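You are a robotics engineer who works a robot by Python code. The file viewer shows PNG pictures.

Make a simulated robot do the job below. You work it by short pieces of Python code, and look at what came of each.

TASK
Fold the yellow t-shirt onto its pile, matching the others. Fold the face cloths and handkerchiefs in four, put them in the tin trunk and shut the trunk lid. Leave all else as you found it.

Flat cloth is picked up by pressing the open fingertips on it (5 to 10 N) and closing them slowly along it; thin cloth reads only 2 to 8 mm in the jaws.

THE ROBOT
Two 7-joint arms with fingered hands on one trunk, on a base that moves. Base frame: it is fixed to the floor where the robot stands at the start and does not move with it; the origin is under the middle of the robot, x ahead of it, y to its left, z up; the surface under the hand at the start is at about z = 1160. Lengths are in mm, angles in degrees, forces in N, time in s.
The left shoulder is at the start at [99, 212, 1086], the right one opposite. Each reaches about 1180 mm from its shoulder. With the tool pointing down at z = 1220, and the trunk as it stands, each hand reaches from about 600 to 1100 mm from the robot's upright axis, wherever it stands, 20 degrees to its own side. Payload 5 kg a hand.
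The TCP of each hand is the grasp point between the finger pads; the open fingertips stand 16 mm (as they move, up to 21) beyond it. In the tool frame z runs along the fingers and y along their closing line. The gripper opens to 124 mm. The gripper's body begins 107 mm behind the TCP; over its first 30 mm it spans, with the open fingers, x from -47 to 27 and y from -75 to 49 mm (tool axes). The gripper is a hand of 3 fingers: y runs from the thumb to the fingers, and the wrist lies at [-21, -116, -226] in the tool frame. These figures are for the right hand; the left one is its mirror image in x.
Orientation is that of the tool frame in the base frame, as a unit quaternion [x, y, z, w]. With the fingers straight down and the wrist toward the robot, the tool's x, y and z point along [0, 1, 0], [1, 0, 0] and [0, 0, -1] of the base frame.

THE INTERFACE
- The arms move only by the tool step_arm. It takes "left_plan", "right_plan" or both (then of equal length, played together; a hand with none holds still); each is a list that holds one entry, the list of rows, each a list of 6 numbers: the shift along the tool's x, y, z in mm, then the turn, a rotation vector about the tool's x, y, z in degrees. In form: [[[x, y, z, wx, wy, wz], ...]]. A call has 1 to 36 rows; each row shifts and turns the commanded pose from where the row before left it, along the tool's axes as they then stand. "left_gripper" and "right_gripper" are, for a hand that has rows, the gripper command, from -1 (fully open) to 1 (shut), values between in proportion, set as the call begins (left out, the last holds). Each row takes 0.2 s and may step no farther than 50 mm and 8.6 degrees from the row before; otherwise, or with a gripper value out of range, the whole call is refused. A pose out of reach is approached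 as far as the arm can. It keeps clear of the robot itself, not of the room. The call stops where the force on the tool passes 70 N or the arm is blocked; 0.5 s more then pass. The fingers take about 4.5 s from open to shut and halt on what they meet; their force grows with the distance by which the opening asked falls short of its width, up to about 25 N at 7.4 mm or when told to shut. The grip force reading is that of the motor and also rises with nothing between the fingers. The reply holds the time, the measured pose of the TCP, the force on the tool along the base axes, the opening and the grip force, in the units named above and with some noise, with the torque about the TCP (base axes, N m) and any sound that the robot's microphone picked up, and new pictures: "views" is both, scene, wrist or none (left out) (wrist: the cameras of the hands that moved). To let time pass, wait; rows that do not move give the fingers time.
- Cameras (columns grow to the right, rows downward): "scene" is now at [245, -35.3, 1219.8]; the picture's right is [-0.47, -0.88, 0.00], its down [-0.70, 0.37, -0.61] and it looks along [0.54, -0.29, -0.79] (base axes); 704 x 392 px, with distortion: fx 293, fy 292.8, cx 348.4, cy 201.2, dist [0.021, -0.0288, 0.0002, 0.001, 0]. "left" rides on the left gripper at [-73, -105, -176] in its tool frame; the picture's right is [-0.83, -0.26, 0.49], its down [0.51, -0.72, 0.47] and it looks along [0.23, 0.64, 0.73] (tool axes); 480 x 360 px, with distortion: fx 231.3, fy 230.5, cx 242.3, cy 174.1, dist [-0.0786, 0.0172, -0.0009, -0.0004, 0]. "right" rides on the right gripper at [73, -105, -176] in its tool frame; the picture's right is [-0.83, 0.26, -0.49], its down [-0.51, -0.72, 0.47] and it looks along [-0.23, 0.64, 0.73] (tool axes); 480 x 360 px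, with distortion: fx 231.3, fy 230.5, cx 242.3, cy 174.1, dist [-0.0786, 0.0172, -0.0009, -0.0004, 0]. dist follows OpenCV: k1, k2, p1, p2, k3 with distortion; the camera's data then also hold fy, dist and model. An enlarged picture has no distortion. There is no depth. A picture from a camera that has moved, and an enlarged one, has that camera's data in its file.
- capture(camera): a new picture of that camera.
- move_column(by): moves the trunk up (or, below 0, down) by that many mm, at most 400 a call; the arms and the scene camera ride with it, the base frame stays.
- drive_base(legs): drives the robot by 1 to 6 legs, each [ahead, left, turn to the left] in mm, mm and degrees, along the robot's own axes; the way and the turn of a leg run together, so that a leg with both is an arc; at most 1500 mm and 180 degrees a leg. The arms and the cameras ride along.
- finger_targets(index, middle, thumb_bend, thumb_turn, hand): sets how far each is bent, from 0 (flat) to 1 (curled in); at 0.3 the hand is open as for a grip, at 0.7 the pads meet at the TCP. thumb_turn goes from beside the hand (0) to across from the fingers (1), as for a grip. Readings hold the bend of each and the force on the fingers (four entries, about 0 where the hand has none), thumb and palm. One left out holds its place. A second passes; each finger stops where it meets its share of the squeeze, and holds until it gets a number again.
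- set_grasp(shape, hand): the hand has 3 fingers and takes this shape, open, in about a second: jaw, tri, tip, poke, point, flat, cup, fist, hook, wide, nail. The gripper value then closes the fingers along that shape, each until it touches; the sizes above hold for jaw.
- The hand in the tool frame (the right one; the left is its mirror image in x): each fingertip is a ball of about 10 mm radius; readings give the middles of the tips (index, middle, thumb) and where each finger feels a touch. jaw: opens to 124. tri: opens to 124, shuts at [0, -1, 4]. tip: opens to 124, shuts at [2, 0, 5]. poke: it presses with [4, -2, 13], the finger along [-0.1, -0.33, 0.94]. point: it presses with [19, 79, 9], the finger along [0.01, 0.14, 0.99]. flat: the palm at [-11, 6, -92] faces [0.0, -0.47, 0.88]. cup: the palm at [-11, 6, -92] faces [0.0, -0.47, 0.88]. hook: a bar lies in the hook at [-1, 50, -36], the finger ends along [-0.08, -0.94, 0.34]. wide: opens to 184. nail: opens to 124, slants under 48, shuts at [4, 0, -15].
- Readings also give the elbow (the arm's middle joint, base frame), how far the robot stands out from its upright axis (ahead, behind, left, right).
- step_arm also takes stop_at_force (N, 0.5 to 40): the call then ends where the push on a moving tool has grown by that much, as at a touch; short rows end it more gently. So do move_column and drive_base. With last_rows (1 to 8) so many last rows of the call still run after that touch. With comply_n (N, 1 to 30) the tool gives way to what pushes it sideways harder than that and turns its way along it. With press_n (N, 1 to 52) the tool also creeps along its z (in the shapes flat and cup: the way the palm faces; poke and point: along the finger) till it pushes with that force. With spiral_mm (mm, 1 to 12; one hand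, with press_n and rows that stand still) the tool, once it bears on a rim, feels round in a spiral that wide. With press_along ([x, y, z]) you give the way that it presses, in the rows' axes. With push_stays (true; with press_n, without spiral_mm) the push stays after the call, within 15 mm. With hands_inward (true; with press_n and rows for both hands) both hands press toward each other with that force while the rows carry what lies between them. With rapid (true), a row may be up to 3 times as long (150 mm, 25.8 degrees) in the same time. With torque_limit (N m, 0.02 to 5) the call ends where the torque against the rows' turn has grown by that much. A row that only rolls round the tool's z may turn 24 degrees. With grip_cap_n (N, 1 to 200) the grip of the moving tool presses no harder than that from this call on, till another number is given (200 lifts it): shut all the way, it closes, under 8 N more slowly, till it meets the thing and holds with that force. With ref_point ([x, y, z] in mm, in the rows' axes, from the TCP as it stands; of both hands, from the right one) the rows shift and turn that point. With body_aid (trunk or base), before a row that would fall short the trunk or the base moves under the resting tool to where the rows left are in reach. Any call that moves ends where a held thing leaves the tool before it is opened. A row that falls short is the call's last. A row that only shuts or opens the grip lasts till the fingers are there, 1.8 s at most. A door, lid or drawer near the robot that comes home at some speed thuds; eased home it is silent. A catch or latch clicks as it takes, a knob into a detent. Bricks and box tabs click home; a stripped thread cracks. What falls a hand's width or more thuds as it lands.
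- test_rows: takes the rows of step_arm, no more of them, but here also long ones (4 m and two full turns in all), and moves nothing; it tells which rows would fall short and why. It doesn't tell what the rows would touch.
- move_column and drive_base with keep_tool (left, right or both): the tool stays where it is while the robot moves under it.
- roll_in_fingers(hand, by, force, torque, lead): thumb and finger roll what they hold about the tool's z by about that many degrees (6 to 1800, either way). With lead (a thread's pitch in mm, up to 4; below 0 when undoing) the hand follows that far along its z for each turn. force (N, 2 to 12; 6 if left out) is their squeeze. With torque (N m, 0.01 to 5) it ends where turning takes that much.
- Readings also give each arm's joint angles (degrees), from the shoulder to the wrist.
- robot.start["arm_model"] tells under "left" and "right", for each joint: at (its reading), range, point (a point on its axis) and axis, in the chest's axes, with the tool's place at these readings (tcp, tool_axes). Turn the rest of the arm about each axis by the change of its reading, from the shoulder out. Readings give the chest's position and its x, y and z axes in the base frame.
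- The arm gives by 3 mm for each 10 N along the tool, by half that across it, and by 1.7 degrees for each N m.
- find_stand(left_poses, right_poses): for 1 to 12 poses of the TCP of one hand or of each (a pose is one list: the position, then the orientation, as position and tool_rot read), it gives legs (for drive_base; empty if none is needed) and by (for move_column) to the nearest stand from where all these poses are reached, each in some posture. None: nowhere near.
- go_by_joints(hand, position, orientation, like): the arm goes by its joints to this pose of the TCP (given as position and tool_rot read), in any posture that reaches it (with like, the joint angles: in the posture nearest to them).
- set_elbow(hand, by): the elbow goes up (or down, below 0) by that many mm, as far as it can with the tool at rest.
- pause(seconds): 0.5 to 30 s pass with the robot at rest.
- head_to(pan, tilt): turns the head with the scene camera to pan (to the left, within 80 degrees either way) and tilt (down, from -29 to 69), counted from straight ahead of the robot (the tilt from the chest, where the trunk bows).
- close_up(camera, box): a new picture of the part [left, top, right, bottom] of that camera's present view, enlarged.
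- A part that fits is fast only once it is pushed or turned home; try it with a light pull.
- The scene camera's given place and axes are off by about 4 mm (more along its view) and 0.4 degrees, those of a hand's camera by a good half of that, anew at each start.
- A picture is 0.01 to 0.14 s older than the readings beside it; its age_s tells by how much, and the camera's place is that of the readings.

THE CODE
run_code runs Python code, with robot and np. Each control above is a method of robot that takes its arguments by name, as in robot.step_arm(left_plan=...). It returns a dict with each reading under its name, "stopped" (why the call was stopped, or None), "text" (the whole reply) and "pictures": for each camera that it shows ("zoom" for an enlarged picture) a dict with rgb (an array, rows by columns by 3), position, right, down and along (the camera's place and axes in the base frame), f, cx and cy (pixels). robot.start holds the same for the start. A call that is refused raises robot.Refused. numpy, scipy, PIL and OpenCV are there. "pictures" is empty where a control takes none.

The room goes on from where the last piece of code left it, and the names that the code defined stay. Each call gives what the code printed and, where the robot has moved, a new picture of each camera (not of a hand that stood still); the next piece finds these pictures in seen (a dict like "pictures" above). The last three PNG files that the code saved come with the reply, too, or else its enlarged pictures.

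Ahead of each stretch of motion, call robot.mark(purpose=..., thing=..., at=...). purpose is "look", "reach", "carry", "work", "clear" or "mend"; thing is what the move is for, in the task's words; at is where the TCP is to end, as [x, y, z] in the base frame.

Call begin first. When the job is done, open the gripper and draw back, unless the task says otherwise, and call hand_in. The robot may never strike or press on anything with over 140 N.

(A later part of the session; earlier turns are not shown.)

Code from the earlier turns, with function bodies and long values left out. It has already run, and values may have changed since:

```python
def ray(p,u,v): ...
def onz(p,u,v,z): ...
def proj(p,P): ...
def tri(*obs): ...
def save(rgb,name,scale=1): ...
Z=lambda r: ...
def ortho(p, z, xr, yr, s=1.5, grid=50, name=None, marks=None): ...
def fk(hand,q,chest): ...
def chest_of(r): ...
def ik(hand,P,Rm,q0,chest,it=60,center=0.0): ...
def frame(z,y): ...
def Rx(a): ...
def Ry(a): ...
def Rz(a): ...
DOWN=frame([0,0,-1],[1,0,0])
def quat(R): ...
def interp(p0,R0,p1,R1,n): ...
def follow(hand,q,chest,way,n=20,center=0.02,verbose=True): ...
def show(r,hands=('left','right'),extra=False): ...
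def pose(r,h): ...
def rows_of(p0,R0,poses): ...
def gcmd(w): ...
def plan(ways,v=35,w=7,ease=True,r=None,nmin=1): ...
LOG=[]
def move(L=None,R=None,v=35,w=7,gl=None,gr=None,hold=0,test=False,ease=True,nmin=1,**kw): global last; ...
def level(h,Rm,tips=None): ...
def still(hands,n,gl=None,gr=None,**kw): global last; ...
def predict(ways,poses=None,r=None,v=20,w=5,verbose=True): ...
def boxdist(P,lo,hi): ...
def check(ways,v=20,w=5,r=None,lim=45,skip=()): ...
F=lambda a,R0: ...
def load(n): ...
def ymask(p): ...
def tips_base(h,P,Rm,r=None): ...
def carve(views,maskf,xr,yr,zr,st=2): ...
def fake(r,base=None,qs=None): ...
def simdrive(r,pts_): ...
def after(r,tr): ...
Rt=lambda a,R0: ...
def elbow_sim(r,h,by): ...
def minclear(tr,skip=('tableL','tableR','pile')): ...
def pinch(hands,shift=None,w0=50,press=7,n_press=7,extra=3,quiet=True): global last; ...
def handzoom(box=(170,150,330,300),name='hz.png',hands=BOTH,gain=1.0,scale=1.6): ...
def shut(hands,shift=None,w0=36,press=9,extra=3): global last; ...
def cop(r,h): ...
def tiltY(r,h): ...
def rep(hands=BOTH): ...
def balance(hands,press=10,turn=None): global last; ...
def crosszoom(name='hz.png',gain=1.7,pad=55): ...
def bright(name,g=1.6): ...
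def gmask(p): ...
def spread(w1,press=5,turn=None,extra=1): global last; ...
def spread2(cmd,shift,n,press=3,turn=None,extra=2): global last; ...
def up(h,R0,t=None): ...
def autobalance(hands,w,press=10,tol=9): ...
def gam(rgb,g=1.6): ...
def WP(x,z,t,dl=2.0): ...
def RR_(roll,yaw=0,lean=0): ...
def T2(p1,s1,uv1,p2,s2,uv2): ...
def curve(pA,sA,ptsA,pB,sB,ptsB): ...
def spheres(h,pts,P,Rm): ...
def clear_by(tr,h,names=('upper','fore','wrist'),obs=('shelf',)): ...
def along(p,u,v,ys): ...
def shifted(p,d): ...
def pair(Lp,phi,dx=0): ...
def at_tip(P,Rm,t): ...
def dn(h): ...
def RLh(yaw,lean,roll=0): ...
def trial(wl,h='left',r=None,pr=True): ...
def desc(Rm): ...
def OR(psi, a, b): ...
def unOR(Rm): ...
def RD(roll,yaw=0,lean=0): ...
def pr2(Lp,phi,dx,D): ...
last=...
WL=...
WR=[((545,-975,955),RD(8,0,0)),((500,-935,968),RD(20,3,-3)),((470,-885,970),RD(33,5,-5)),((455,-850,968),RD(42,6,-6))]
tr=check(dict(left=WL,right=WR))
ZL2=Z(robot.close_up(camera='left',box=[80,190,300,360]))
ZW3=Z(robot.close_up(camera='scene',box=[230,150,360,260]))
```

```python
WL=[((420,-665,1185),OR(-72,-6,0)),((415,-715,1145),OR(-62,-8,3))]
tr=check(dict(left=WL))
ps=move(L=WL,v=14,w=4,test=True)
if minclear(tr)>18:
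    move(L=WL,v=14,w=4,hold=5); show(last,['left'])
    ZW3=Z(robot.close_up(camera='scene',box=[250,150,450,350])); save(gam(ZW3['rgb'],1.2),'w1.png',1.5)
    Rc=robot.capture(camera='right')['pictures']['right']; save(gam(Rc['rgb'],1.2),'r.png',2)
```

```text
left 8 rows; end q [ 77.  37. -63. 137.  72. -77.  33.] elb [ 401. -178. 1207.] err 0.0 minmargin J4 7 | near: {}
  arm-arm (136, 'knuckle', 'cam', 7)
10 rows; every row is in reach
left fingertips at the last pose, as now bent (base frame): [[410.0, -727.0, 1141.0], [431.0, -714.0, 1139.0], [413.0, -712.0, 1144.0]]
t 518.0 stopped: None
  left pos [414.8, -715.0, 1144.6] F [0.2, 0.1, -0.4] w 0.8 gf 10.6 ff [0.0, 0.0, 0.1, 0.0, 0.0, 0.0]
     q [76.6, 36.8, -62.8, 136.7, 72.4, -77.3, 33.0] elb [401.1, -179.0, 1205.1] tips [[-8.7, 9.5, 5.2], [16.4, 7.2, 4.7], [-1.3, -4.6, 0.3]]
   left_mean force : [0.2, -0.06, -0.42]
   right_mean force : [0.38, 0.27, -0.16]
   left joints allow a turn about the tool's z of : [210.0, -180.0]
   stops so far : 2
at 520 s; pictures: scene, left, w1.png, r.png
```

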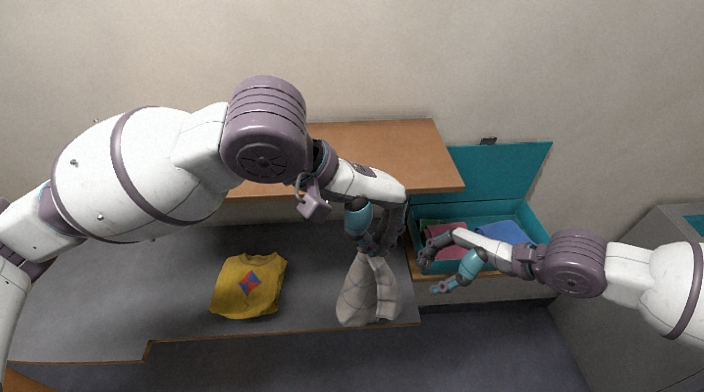

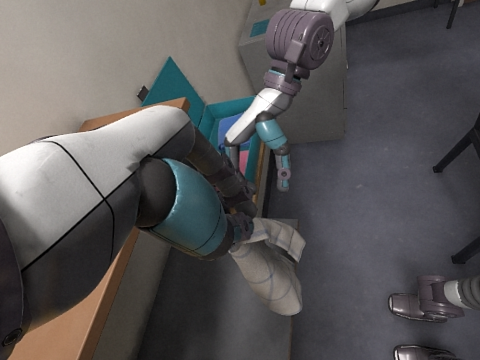

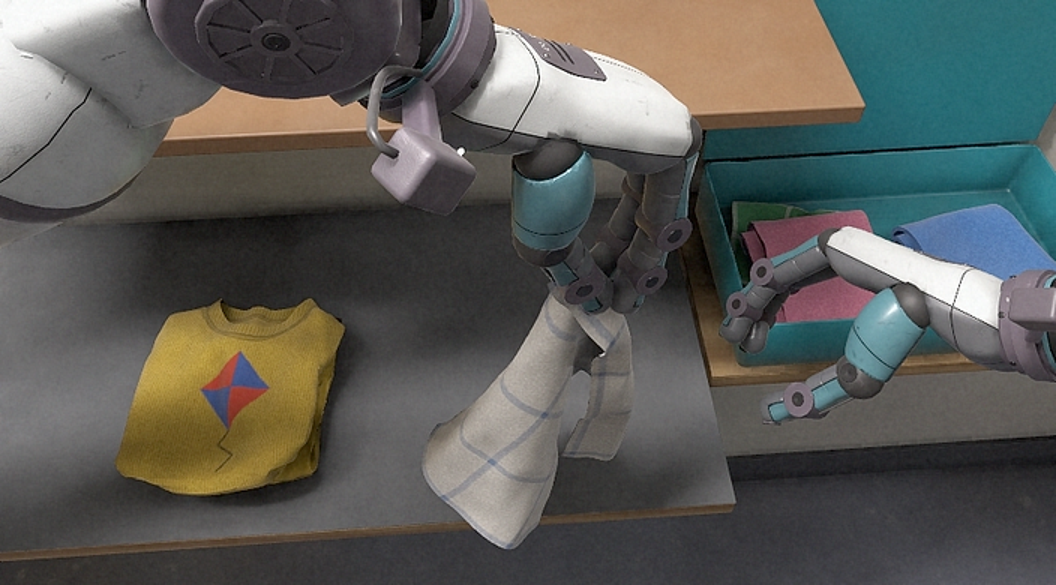

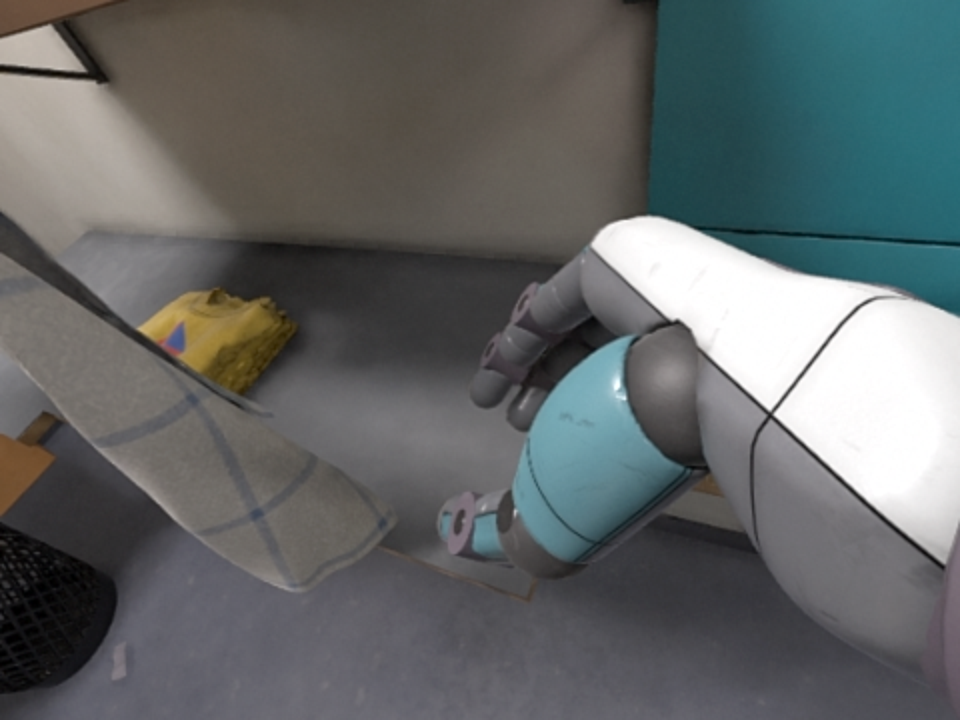

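```python
last=robot.pause(seconds=2.0); LOG.append(last)
A1=Z(robot.close_up(camera='scene',box=[315,230,425,340])); save(gam(A1['rgb'],1.3),'a.png',1.5)
B1=Z(robot.close_up(camera='right',box=[0,90,260,320])); save(gam(B1['rgb'],1.4),'b.png',2.2)
C1=Z(robot.close_up(camera='left',box=[200,195,340,330])); save(gam(C1['rgb'],1.4),'c.png',2)
```

```text
at 526 s; pictures: scene, a.png, b.png, c.png
```

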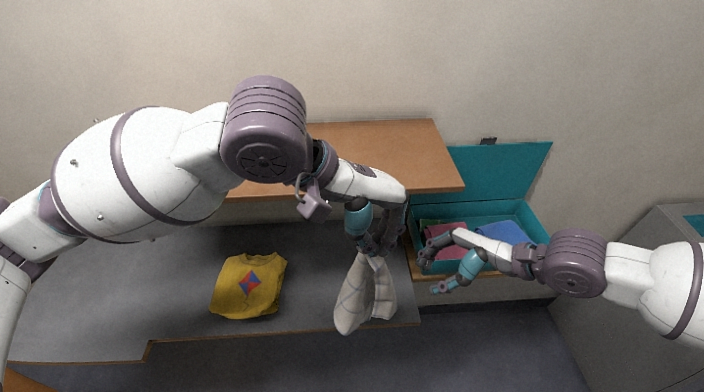

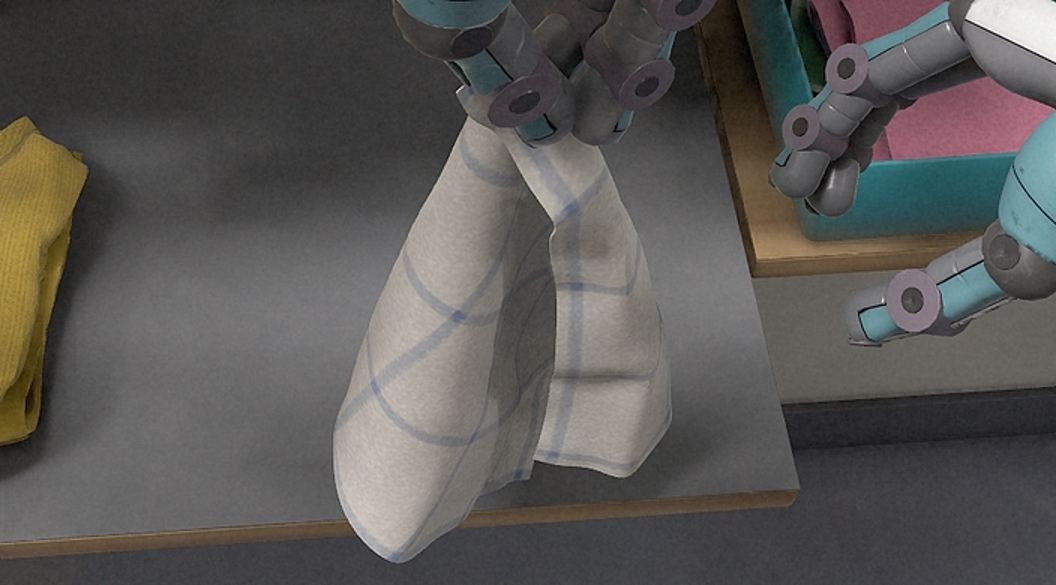

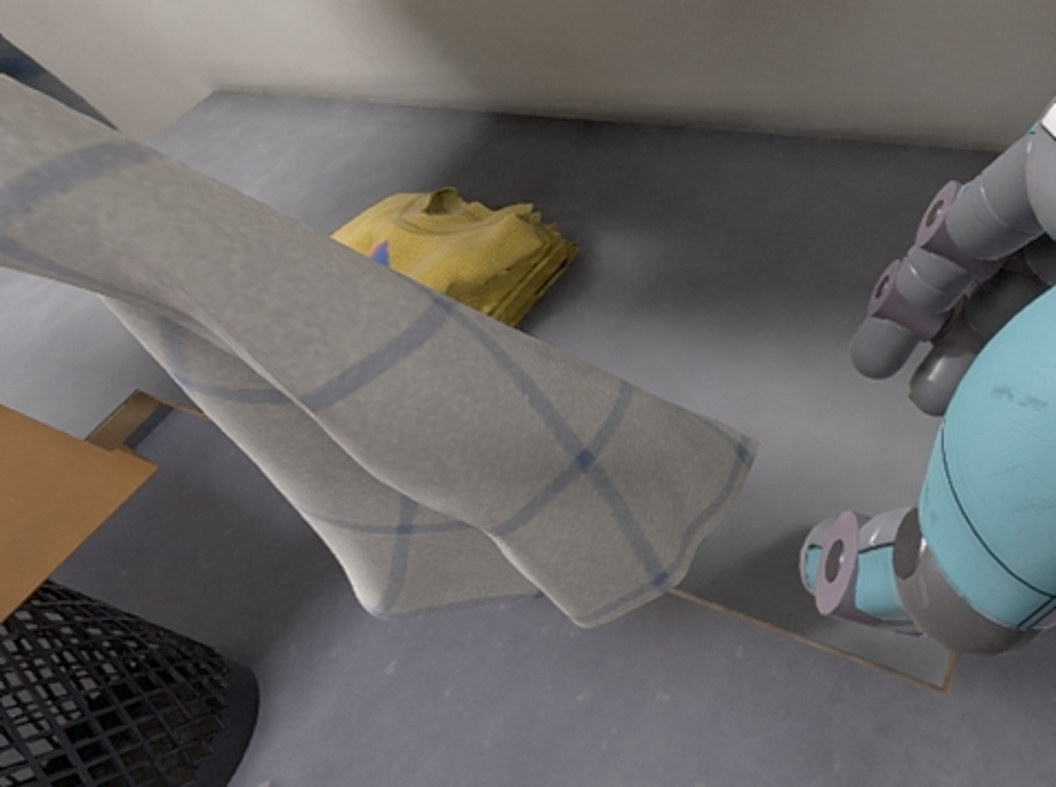

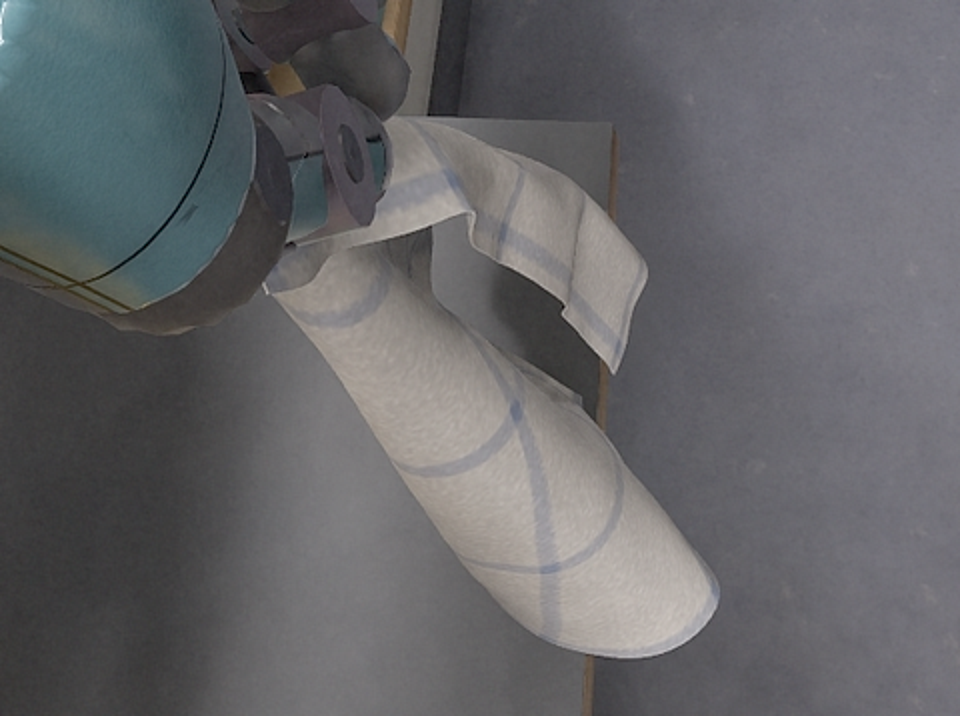

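```python
print('W2',T2(A1,1.5,(534,460),C1,2,(614,374)))
print('fold',T2(A1,1.5,(627,477),C1,2,(647,272)),T2(A1,1.5,(627,477),B1,2.2,(585,628)))
print('stripe3',T2(A1,1.5,(551,380),C1,2,(565,310)),'stripe2',T2(A1,1.5,(554,285),C1,2,(495,260)),'kink',T2(A1,1.5,(553,225),C1,2,(470,212)))
print('W4?',T2(A1,1.5,(530,478),C1,2,(583,402)))
print('lobe',T2(A1,1.5,(398,561),C1,2,(718,595)),T2(A1,1.5,(398,561),B1,2.2,(383,615)))
A2=Z(robot.close_up(camera='scene',box=[315,230,425,340])); save(gam(A2['rgb'],1.3),'a.png',1.5)
C2=Z(robot.close_up(camera='left',box=[200,195,340,330])); save(gam(C2['rgb'],1.4),'c.png',2)
```

```text
W2 (array([ 401., -722.,  918.]), 1.3)
fold (array([ 392., -757.,  917.]), 1.9) (array([ 387., -758.,  925.]), 2.8)
stripe3 (array([ 405., -726.,  979.]), 0.2) stripe2 (array([ 411., -724., 1039.]), 0.4) kink (array([ 401., -719., 1095.]), 0.2)
W4? (array([ 427., -726.,  832.]), 3.0)
lobe (array([ 367., -665.,  913.]), 2.5) (array([ 365., -668.,  915.]), 2.0)
at 526 s; pictures: a.png, c.png
```

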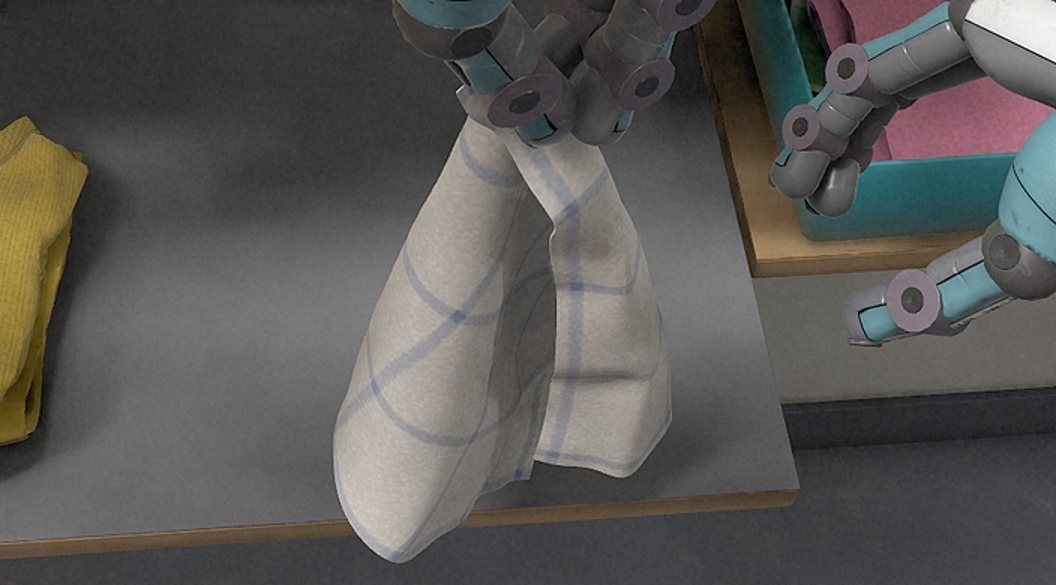

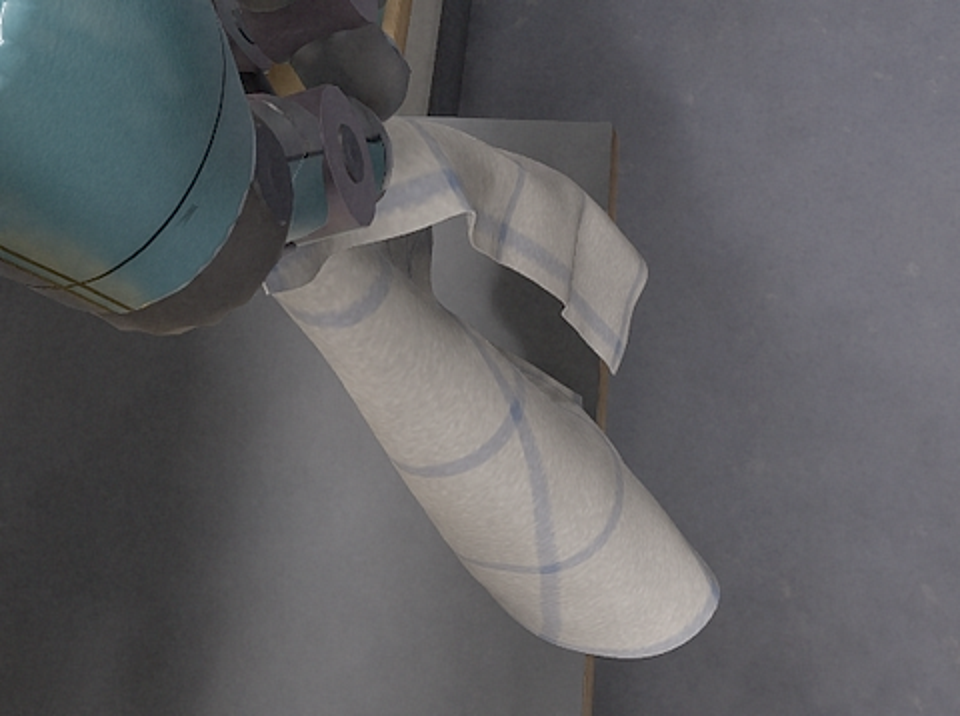

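```python
def RH(head,pitch):  # right hand: fingers along heading, pitched down, closing line level
    return Rz(head-90)@Rx(90-pitch)@DOWN
for psi,a_,b_,P in ((28,-15,12,(398,-690,1105)),(35,-15,18,(398,-680,1105)),(40,-14,20,(400,-670,1110)),(15,-15,8,(398,-700,1105))):
    print(psi,a_,b_,end=' : ')
    trial([(((415+P[0])/2,(-715+P[1])/2,1128),OR((psi-62)/2,-15,(b_+3)/2)),(P,OR(psi,a_,b_))])
for hd,pt in ((45,15),(55,20),(65,20),(75,20)):
    print(hd,pt,end=' : ')
    trial([((410,-830,930),RH((hd+96)/2,(pt+48)/2)),((385,-770,905),RH(hd,pt)),((405,-700,893),RH(hd,pt))],'right')
```

```text
28 -15 12 : 20 [  89.   27.  -80.  139.   70. -112.  135.] elb [ 465. -257. 1271.] wrist [ 348. -676. 1354.] margin J4 2 q2max 37 err 0.0 armclear 25
35 -15 18 : 21 [  86.   29.  -76.  140.   71. -112.  140.] elb [ 450. -236. 1249.] wrist [ 352. -655. 1354.] margin J4 1 q2max 37 err 0.0 armclear 30
40 -14 20 : 22 [  86.   31.  -76.  141.   73. -112.  145.] elb [ 446. -225. 1254.] wrist [ 354. -645. 1359.] margin J4 1 q2max 37 err 1.0 armclear 34
15 -15 8 : 17 [  87.   26.  -78.  139.   65. -112.  121.] elb [ 463. -262. 1253.] wrist [ 343. -677. 1352.] margin J4 3 q2max 37 err 0.0 armclear 22
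45 15 : 18 [-31.   3. -15. 130. -41. -12. 115.] elb [-261. -883.  984.] wrist [ 165. -776.  931.] margin J4 6 q2max 82 err 0.0 armclear 149
55 20 : 15 [-25.  20. -20. 132. -31. -21. 113.] elb [ -207. -1020.   976.] wrist [ 184. -813.  950.] margin J4 7 q2max 82 err 0.0 armclear 150
65 20 : 14 [-21.  30. -21. 132. -17. -18. 108.] elb [ -158. -1098.   987.] wrist [ 207. -850.  950.] margin J4 9 q2max 82 err 0.0 armclear 150
75 20 : 12 [-15.  40. -25. 130.  -3. -14. 102.] elb [  -99. -1165.  1009.] wrist [ 236. -882.  950.] margin J4 10 q2max 82 err 0.0 armclear 152
at 526 s; pictures: none, as the robot has not moved
```

```python
WL=[((410,-700,1130),OR(-20,-14,10)),((400,-678,1106),OR(30,-14,23))]
WR=[((420,-845,935),RH(85,36)),((380,-820,903),RH(70,22))]
tr=check(dict(left=WL,right=WR))
ps=move(L=WL,R=WR,v=16,w=5.5,test=True)
if minclear(tr)>18:
    robot.mark(purpose='reach',thing='white handkerchief',at=[380,-820,903])
    move(L=WL,R=WR,v=16,w=5.5,hold=8); show(last)
    A1=Z(robot.close_up(camera='scene',box=[300,240,440,370])); save(gam(A1['rgb'],1.3),'a.png',1.5)
    B1=Z(robot.close_up(camera='right',box=[0,40,300,320])); save(gam(B1['rgb'],1.4),'b.png',2.2)
    C1=Z(robot.close_up(camera='left',box=[200,150,370,310])); save(gam(C1['rgb'],1.4),'c.png',2)
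```

```text
left 20 rows; end q [  78.   32.  -70.  143.   63. -111.  133.] elb [ 422. -212. 1203.] err 3.5 minmargin J4 1 | near: {'shelf': (37, 'fore', 19)}
right 20 rows; end q [-32.  45.  -6. 132.   2.  -6. 102.] elb [ -167. -1207.  1089.] err 0.0 minmargin J4 10 | near: {}
  arm-arm (140, 'knuckle', 'cam', 0)
18 rows; every row is in reach
left fingertips at the last pose, as now bent (base frame): [[411.0, -684.0, 1101.0], [396.0, -664.0, 1097.0], [397.0, -681.0, 1107.0]]
right fingertips at the last pose, as now bent (base frame): [[413.0, -823.0, 909.0], [410.0, -832.0, 886.0], [350.0, -805.0, 901.0]]
t 531.6 stopped: None
  left pos [399.9, -678.0, 1105.9] F [0.0, -0.2, -0.7] w 0.0 gf 11.1 ff [0.0, 0.0, 0.0, 0.1, 0.1, 0.0]
     q [89.8, 34.9, -81.0, 143.3, 67.2, -101.1, 137.9] elb [435.0, -195.8, 1281.1] tips [[-8.7, 9.5, 5.2], [16.4, 7.2, 4.7], [-1.3, -4.6, 0.3]]
  right pos [379.8, -819.6, 903.6] F [0.2, 0.4, -0.2] w 41.6 gf 0.0 ff [0.0, 0.0, 0.1, 0.1, 0.0, 0.1]
     q [-31.6, 45.3, -6.3, 132.2, 1.9, -6.2, 102.0] elb [-167.0, -1207.1, 1089.0] tips [[8.6, 31.9, 4.8], [-15.8, 31.8, 4.3], [0.1, -32.5, 4.1]]
   left_mean force : [0.03, -0.21, -0.64]
   right_mean force : [0.11, 0.28, -0.27]
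   left joints allow a turn about the tool's z of : [0.0, -30.0]
   right joints allow a turn about the tool's z of : [130.0, -360.0]
   stops so far : 2
at 532 s; pictures: scene, right, left, a.png, b.png, c.png
```

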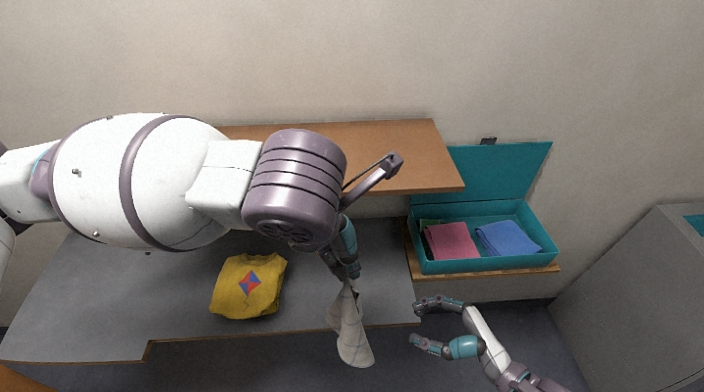

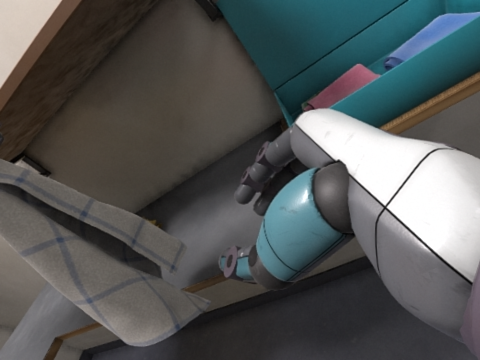

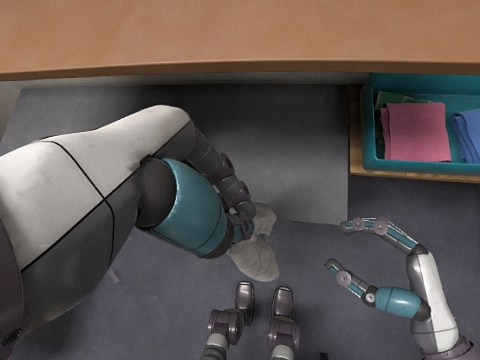

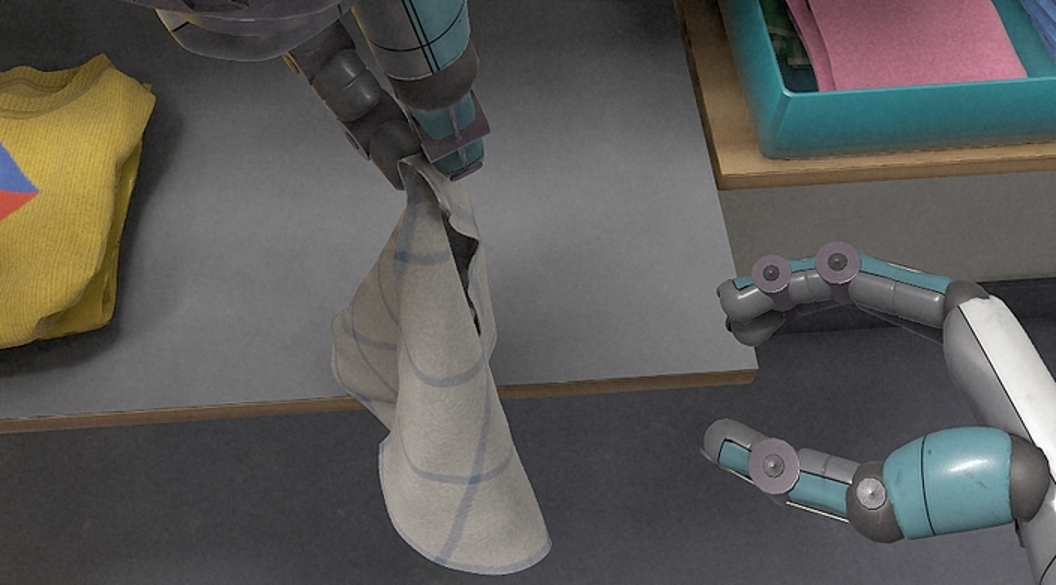

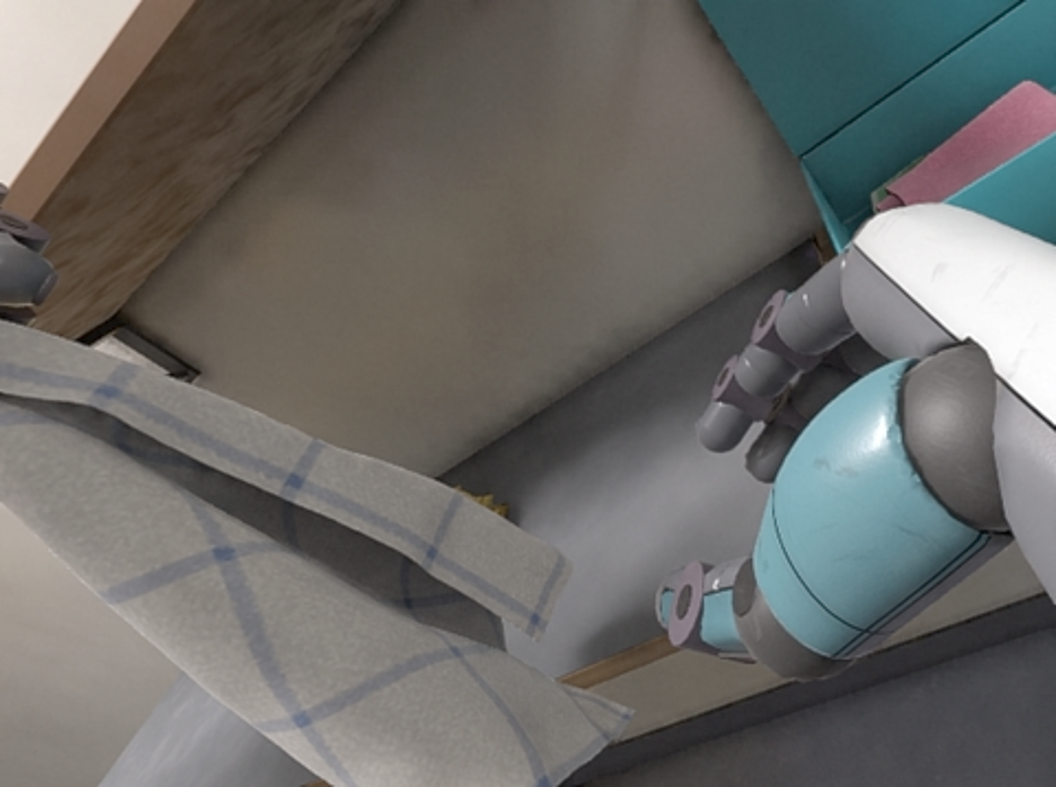

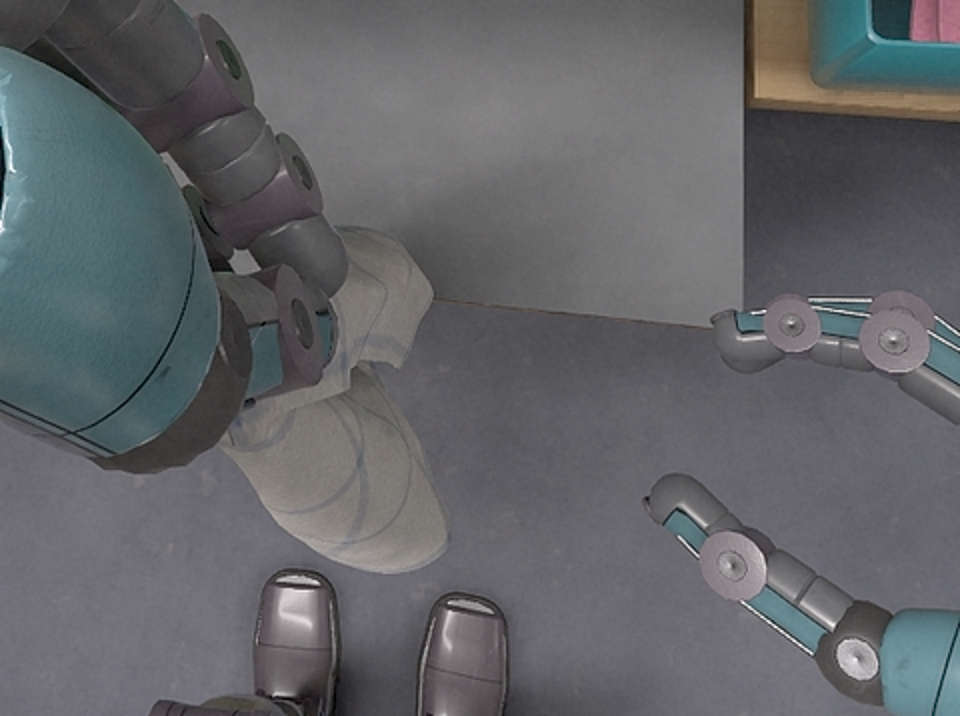

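```python
B2=Z(robot.close_up(camera='right',box=[80,200,260,355])); save(gam(B2['rgb'],1.5),'b.png',2.2)
C2=Z(robot.close_up(camera='left',box=[215,190,315,290])); save(gam(C2['rgb'],1.5),'c.png',2.4)
print('W2',T2(B1,2.2,(537,641),C1,2,(398,368)),'fold',T2(B1,2.2,(572,570),C1,2,(433,297)))
```

```text
W2 (array([ 388., -692.,  872.]), 2.0) fold (array([ 421., -705.,  871.]), 1.3)
at 532 s; pictures: b.png, c.png
```

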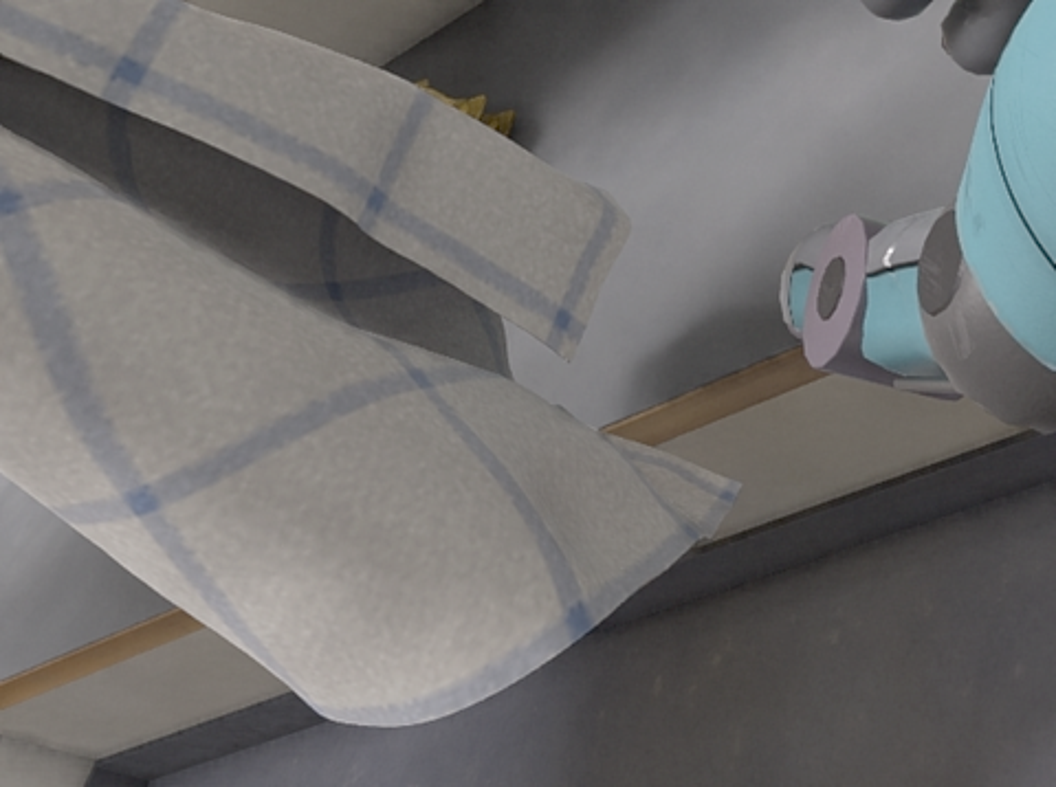

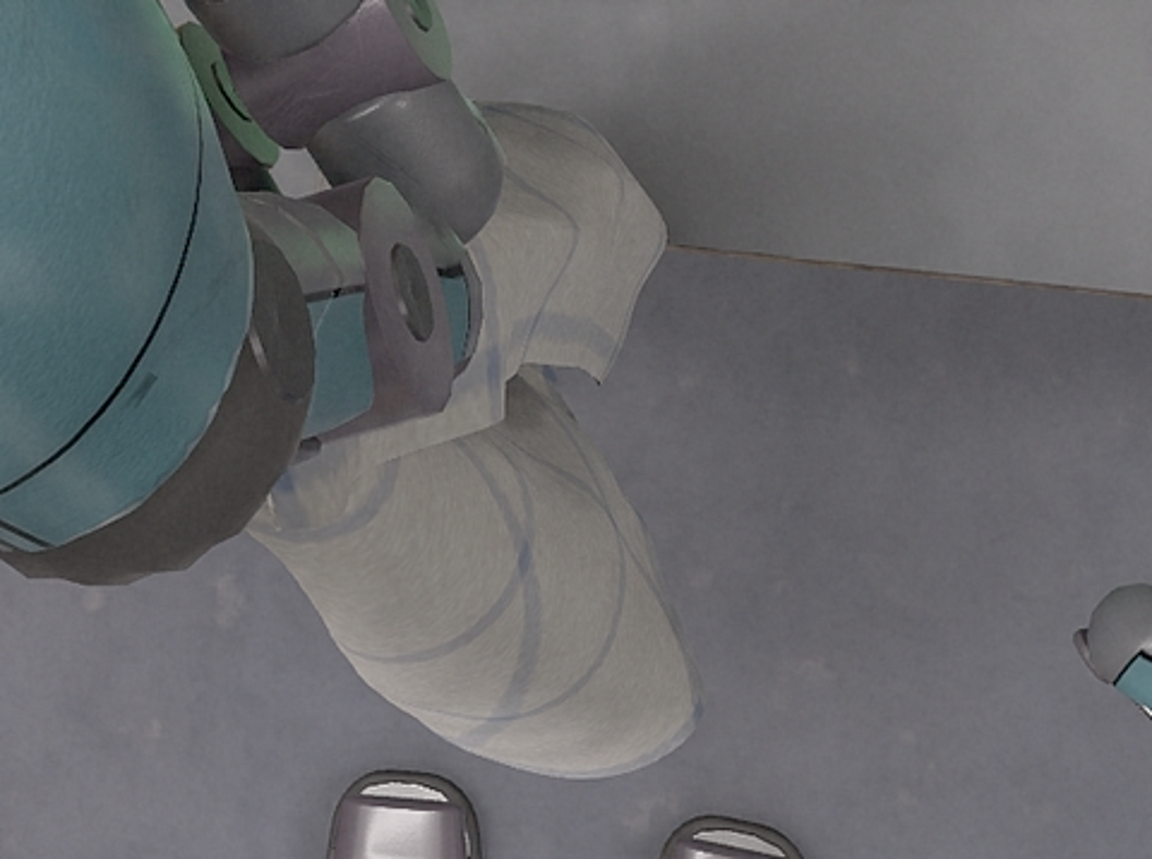

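```python
print('W2',T2(B2,2.2,(569,360),C2,2.4,(599,384)),'fold',T2(B2,2.2,(630,228),C2,2.4,(666,240)),'stripe',T2(B2,2.2,(360,228),C2,2.4,(523,366)))
p,Rm=pose(last,'right'); tips=[p+Rm@np.array(t) for t in last['right_fingertips']]; print(np.round(tips))
print('thumb seen by left cam',onz(C1,678/2,500/2,tips[2][2]).round(),'index',onz(C1,748/2,345/2,tips[0][2]).round())
LC=robot.capture(camera='left')['pictures']['left']
C3=Z(robot.close_up(camera='left',box=[200,180,420,345]))
o=ortho(C3,893,(290,480),(-860,-620),s=4,grid=20,name='o.png')
```

```text
W2 (array([ 387., -693.,  871.]), 1.7) fold (array([ 421., -705.,  871.]), 1.1) stripe (array([ 392., -683.,  934.]), 1.7)
[[ 412. -823.  910.]
 [ 409. -832.  887.]
 [ 351. -805.  902.]]
thumb seen by left cam [ 355. -804.  902.] index [ 414. -827.  910.]
at 532 s; pictures: o.png
```

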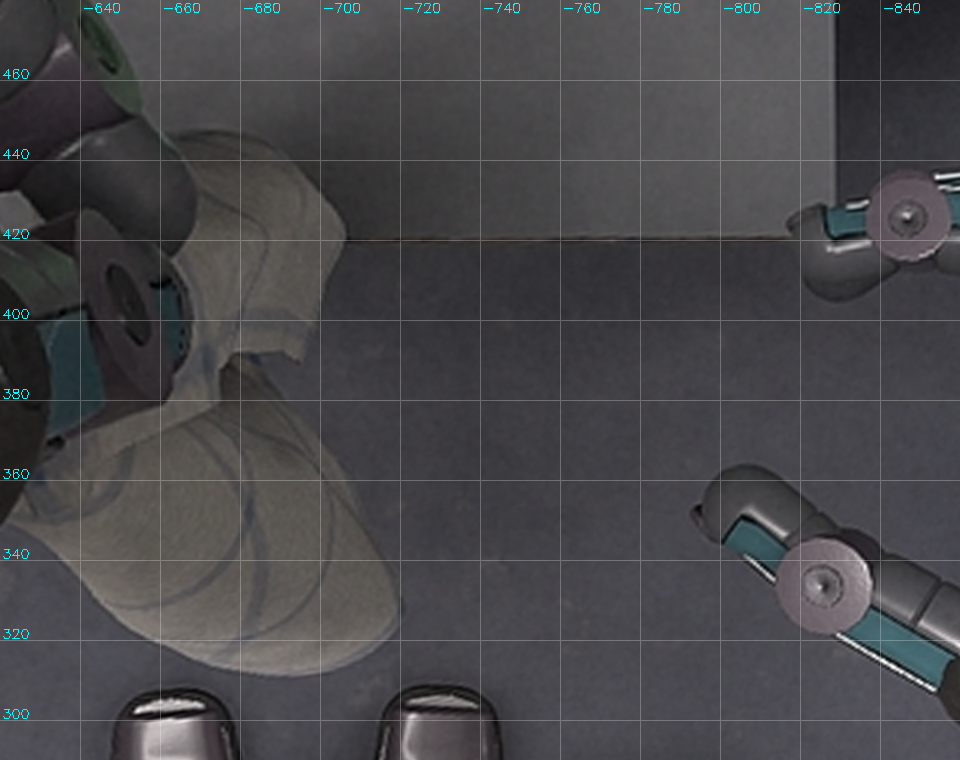

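```python
for b_ in ((578,617),(420,380),(142,498),(5,202),(738,488),(700,537),(335,293),(400,726)):
    res=[]
    for c_ in ((697,712),(525,560),(595,497),(548,372),(623,560),(490,715),(645,530),(570,400),(580,778),(610,520)):
        P,e=T2(B2,2.2,b_,C2,2.4,c_); res.append((e,c_,P.tolist()))
    print(b_,sorted(res)[:2])
A2=Z(robot.close_up(camera='scene',box=[315,275,395,375])); save(gam(A2['rgb'],1.5),'a.png',2)
im=C2['rgb'].astype(float); m=im[100:330,200:320].mean(); save(np.clip((im-m)*3.5+128,0,255).astype(np.uint8),'c.png',2.4)
```

```text
(578, 617) [(1.8, (697, 712), [323.0, -720.0, 875.0]), (3.3, (525, 560), [343.0, -677.0, 838.0])]
(420, 380) [(0.3, (623, 560), [357.0, -704.0, 917.0]), (1.8, (610, 520), [362.0, -699.0, 914.0])]
(142, 498) [(1.2, (490, 715), [329.0, -683.0, 950.0]), (1.3, (580, 778), [322.0, -700.0, 957.0])]
(5, 202) [(0.5, (697, 712), [344.0, -719.0, 1005.0]), (1.3, (525, 560), [361.0, -691.0, 1000.0])]
(738, 488) [(0.3, (570, 400), [384.0, -683.0, 795.0]), (0.5, (548, 372), [389.0, -675.0, 786.0])]
(700, 537) [(0.2, (595, 497), [361.0, -692.0, 817.0]), (0.7, (610, 520), [357.0, -697.0, 823.0])]
(335, 293) [(0.3, (595, 497), [369.0, -698.0, 940.0]), (0.4, (610, 520), [366.0, -702.0, 941.0])]
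(400, 726) [(3.7, (580, 778), [308.0, -696.0, 892.0]), (3.8, (490, 715), [314.0, -676.0, 878.0])]
at 532 s; pictures: a.png, c.png
```

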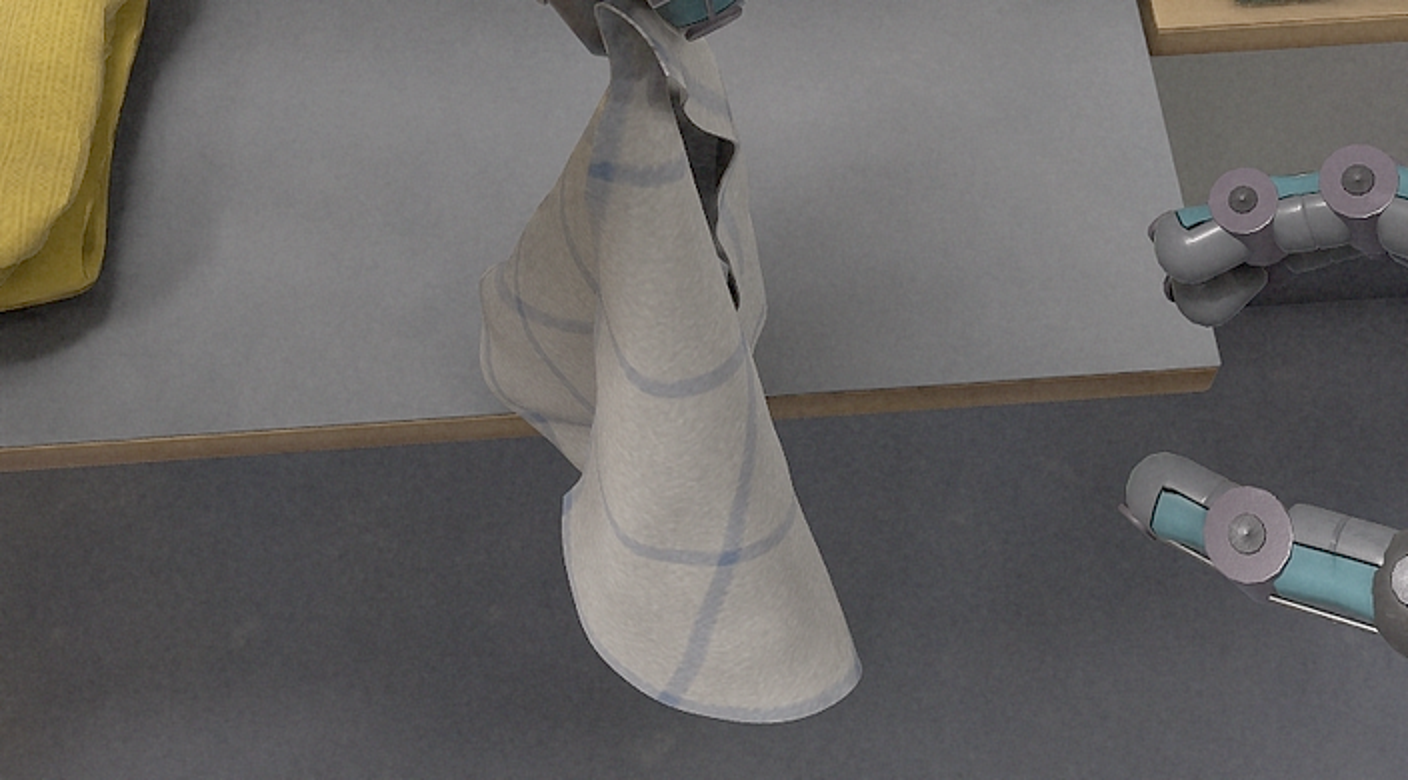

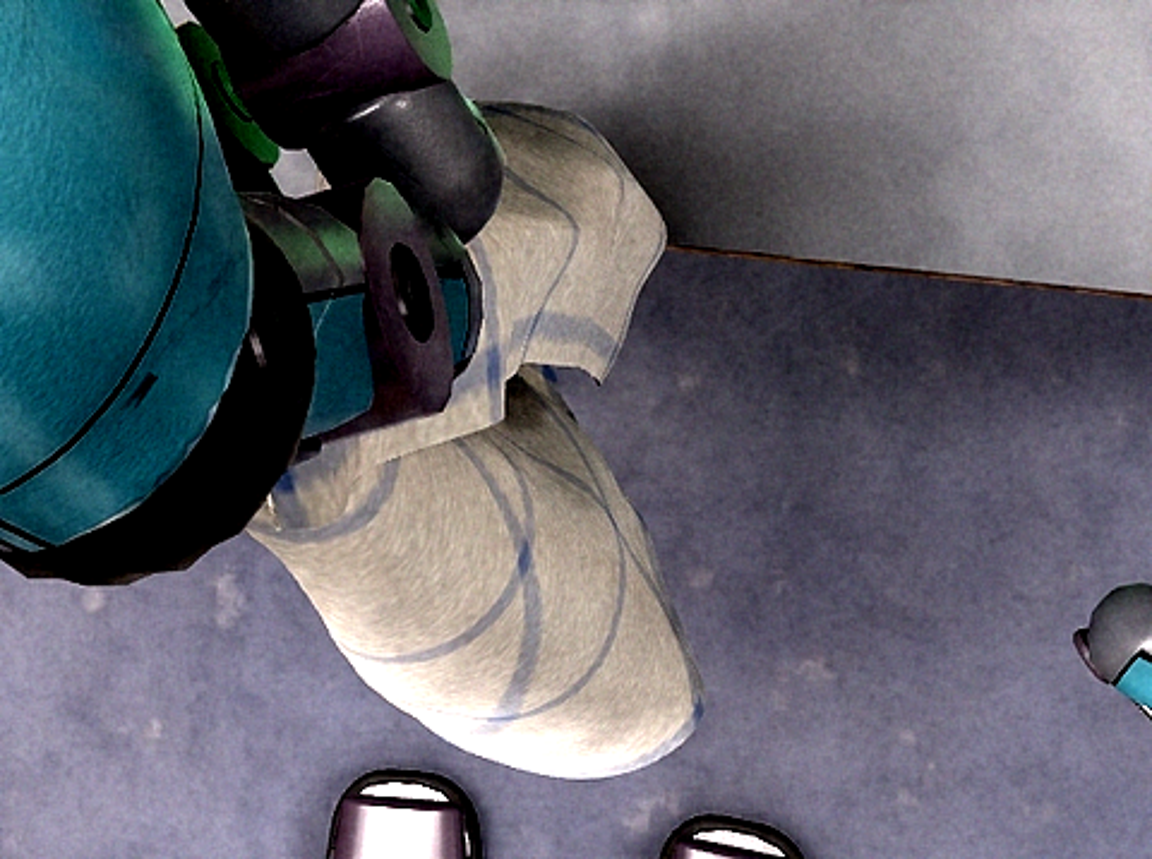

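```python
Rg=RH(68,10)
def th(P,Rm,w): return np.array(P,float)-Rm@np.array([0,-(w/2+11),4])
W=[(th((352,-745,862),RH(69,14),62),RH(69,14)),(th((380,-695,852),Rg,62),Rg),(th((376,-671,852),Rg,62),Rg)]
print([w[0].round() for w in W])
tr=check(dict(right=W),lim=70)
print([t[0].round().astype(int).tolist() for t in tr['right'][::2]],[t[1][3].round().tolist() for t in tr['right'][::2]])
ps=move(R=W,v=[20,14,8],w=5,test=True)
```

```text
[array([ 390., -764.,  863.]), array([ 417., -714.,  853.]), array([ 413., -690.,  853.])]
right 9 rows; end q [-19.  26. -21. 120.  -3.   0.  97.] elb [ -154. -1070.   969.] err 0.0 minmargin J4 13 | near: {'tableR': (31, 'fingers', 8), 'chair': (26, 'fore', 5)}
  arm-arm (197, 'thumbtip', 'cam', 8)
[[-31, 44, -7, 131, 2, -5, 102], [-27, 39, -12, 126, 0, -1, 101], [-23, 33, -16, 123, -1, 2, 100], [-19, 29, -19, 120, -2, 1, 99], [-19, 26, -21, 120, -3, 0, 97]] [[-169.0, -1199.0, 1080.0], [-171.0, -1163.0, 1044.0], [-165.0, -1125.0, 1008.0], [-150.0, -1089.0, 977.0], [-154.0, -1070.0, 969.0]]
12 rows; every row is in reach
right fingertips at the last pose, as now bent (base frame): [[446.0, -697.0, 860.0], [444.0, -701.0, 835.0], [384.0, -675.0, 851.0]]
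at 532 s; pictures: scene
```

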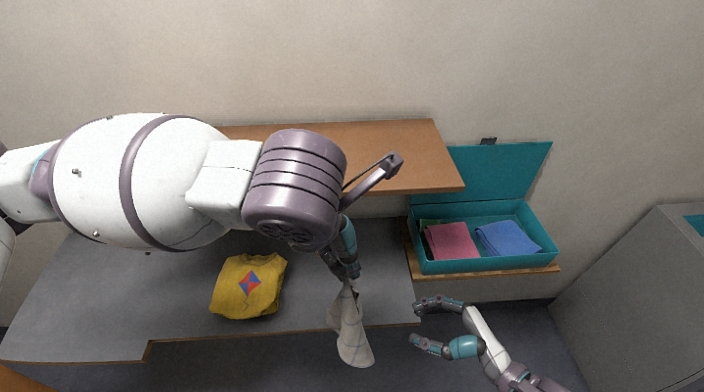

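```python
Rg=RH(68,11); dL=np.array([5,0,30.])
WL=[(np.array([400,-678,1106.])+dL*0.8,OR(30,-14,23)),(np.array([400,-678,1106.])+dL,OR(30,-14,23))]
WR=[(th((356,-765,890),RH(69,16),62),RH(69,16)),(th((377,-712,882),Rg,62),Rg)]
tr=check(dict(left=WL,right=WR),lim=70)
ps=move(L=WL,R=WR,v=[12,12],w=4,test=True)
if minclear(tr)>25:
    move(L=WL,R=WR,v=[12,12],w=4,gr=gcmd(62),hold=3); show(last)
    C3=Z(robot.close_up(camera='left',box=[200,180,360,300])); o=ortho(C3,895,(290,480),(-800,-620),s=4,grid=20,name='o.png')
    B2=Z(robot.close_up(camera='right',box=[110,130,330,330])); save(gam(B2['rgb'],1.5),'b.png',2.2)
```

```text
left 6 rows; end q [  92.   35.  -78.  143.   72. -102.  137.] elb [ 439. -197. 1301.] err 0.8 minmargin J4 1 | near: {'shelf': (51, 'knuckle', 4)}
right 6 rows; end q [-21.  32. -17. 125.  -1.  -2. 100.] elb [ -154. -1112.   994.] err 0.0 minmargin J4 13 | near: {'tableR': (61, 'fingers', 5), 'chair': (25, 'fore', 5)}
  arm-arm (218, 'thumbtip', 'cam', 5)
10 rows; every row is in reach
left fingertips at the last pose, as now bent (base frame): [[416.0, -684.0, 1131.0], [401.0, -664.0, 1127.0], [402.0, -681.0, 1138.0]]
right fingertips at the last pose, as now bent (base frame): [[447.0, -737.0, 890.0], [445.0, -742.0, 865.0], [386.0, -716.0, 881.0]]
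at 532 s; pictures: scene
```

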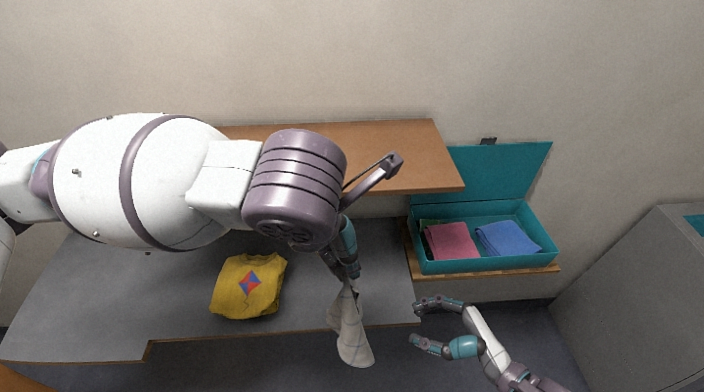

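```python
for hd,pt in ((68,11),(68,18),(62,18),(74,18),(68,24),(60,24)):
    Rg=RH(hd,pt)
    WR=[(th((356,-765,888),RH((hd+70)/2,(pt+22)/2),62),RH((hd+70)/2,(pt+22)/2)),(th((377,-712,878),Rg,62),Rg),(th((381,-671,878),Rg,62),Rg)]
    tr=predict(dict(right=WR)); print(hd,pt,round(clear_by(tr,'right',obs=('chair',))),tr['right'][-1][0].round(),tr['right'][-1][1][3].round())
```

```text
68 11 24 [-19.  27. -20. 124.  -3.  -4.  98.] [ -150. -1079.   972.]
68 18 22 [-18.  29. -21. 127.  -4. -13.  96.] [ -143. -1089.   974.]
62 18 40 [-22.  21. -18. 128.  -8. -14.  94.] [ -184. -1034.   968.]
74 18 3 [-13.  36. -25. 126.  -1. -12.  98.] [  -98. -1137.   987.]
68 24 17 [-17.  30. -22. 130.  -6. -22.  95.] [ -133. -1098.   975.]
60 24 43 [-22.  20. -18. 131. -12. -23.  93.] [ -187. -1024.   965.]
at 532 s; pictures: none, as the robot has not moved
```

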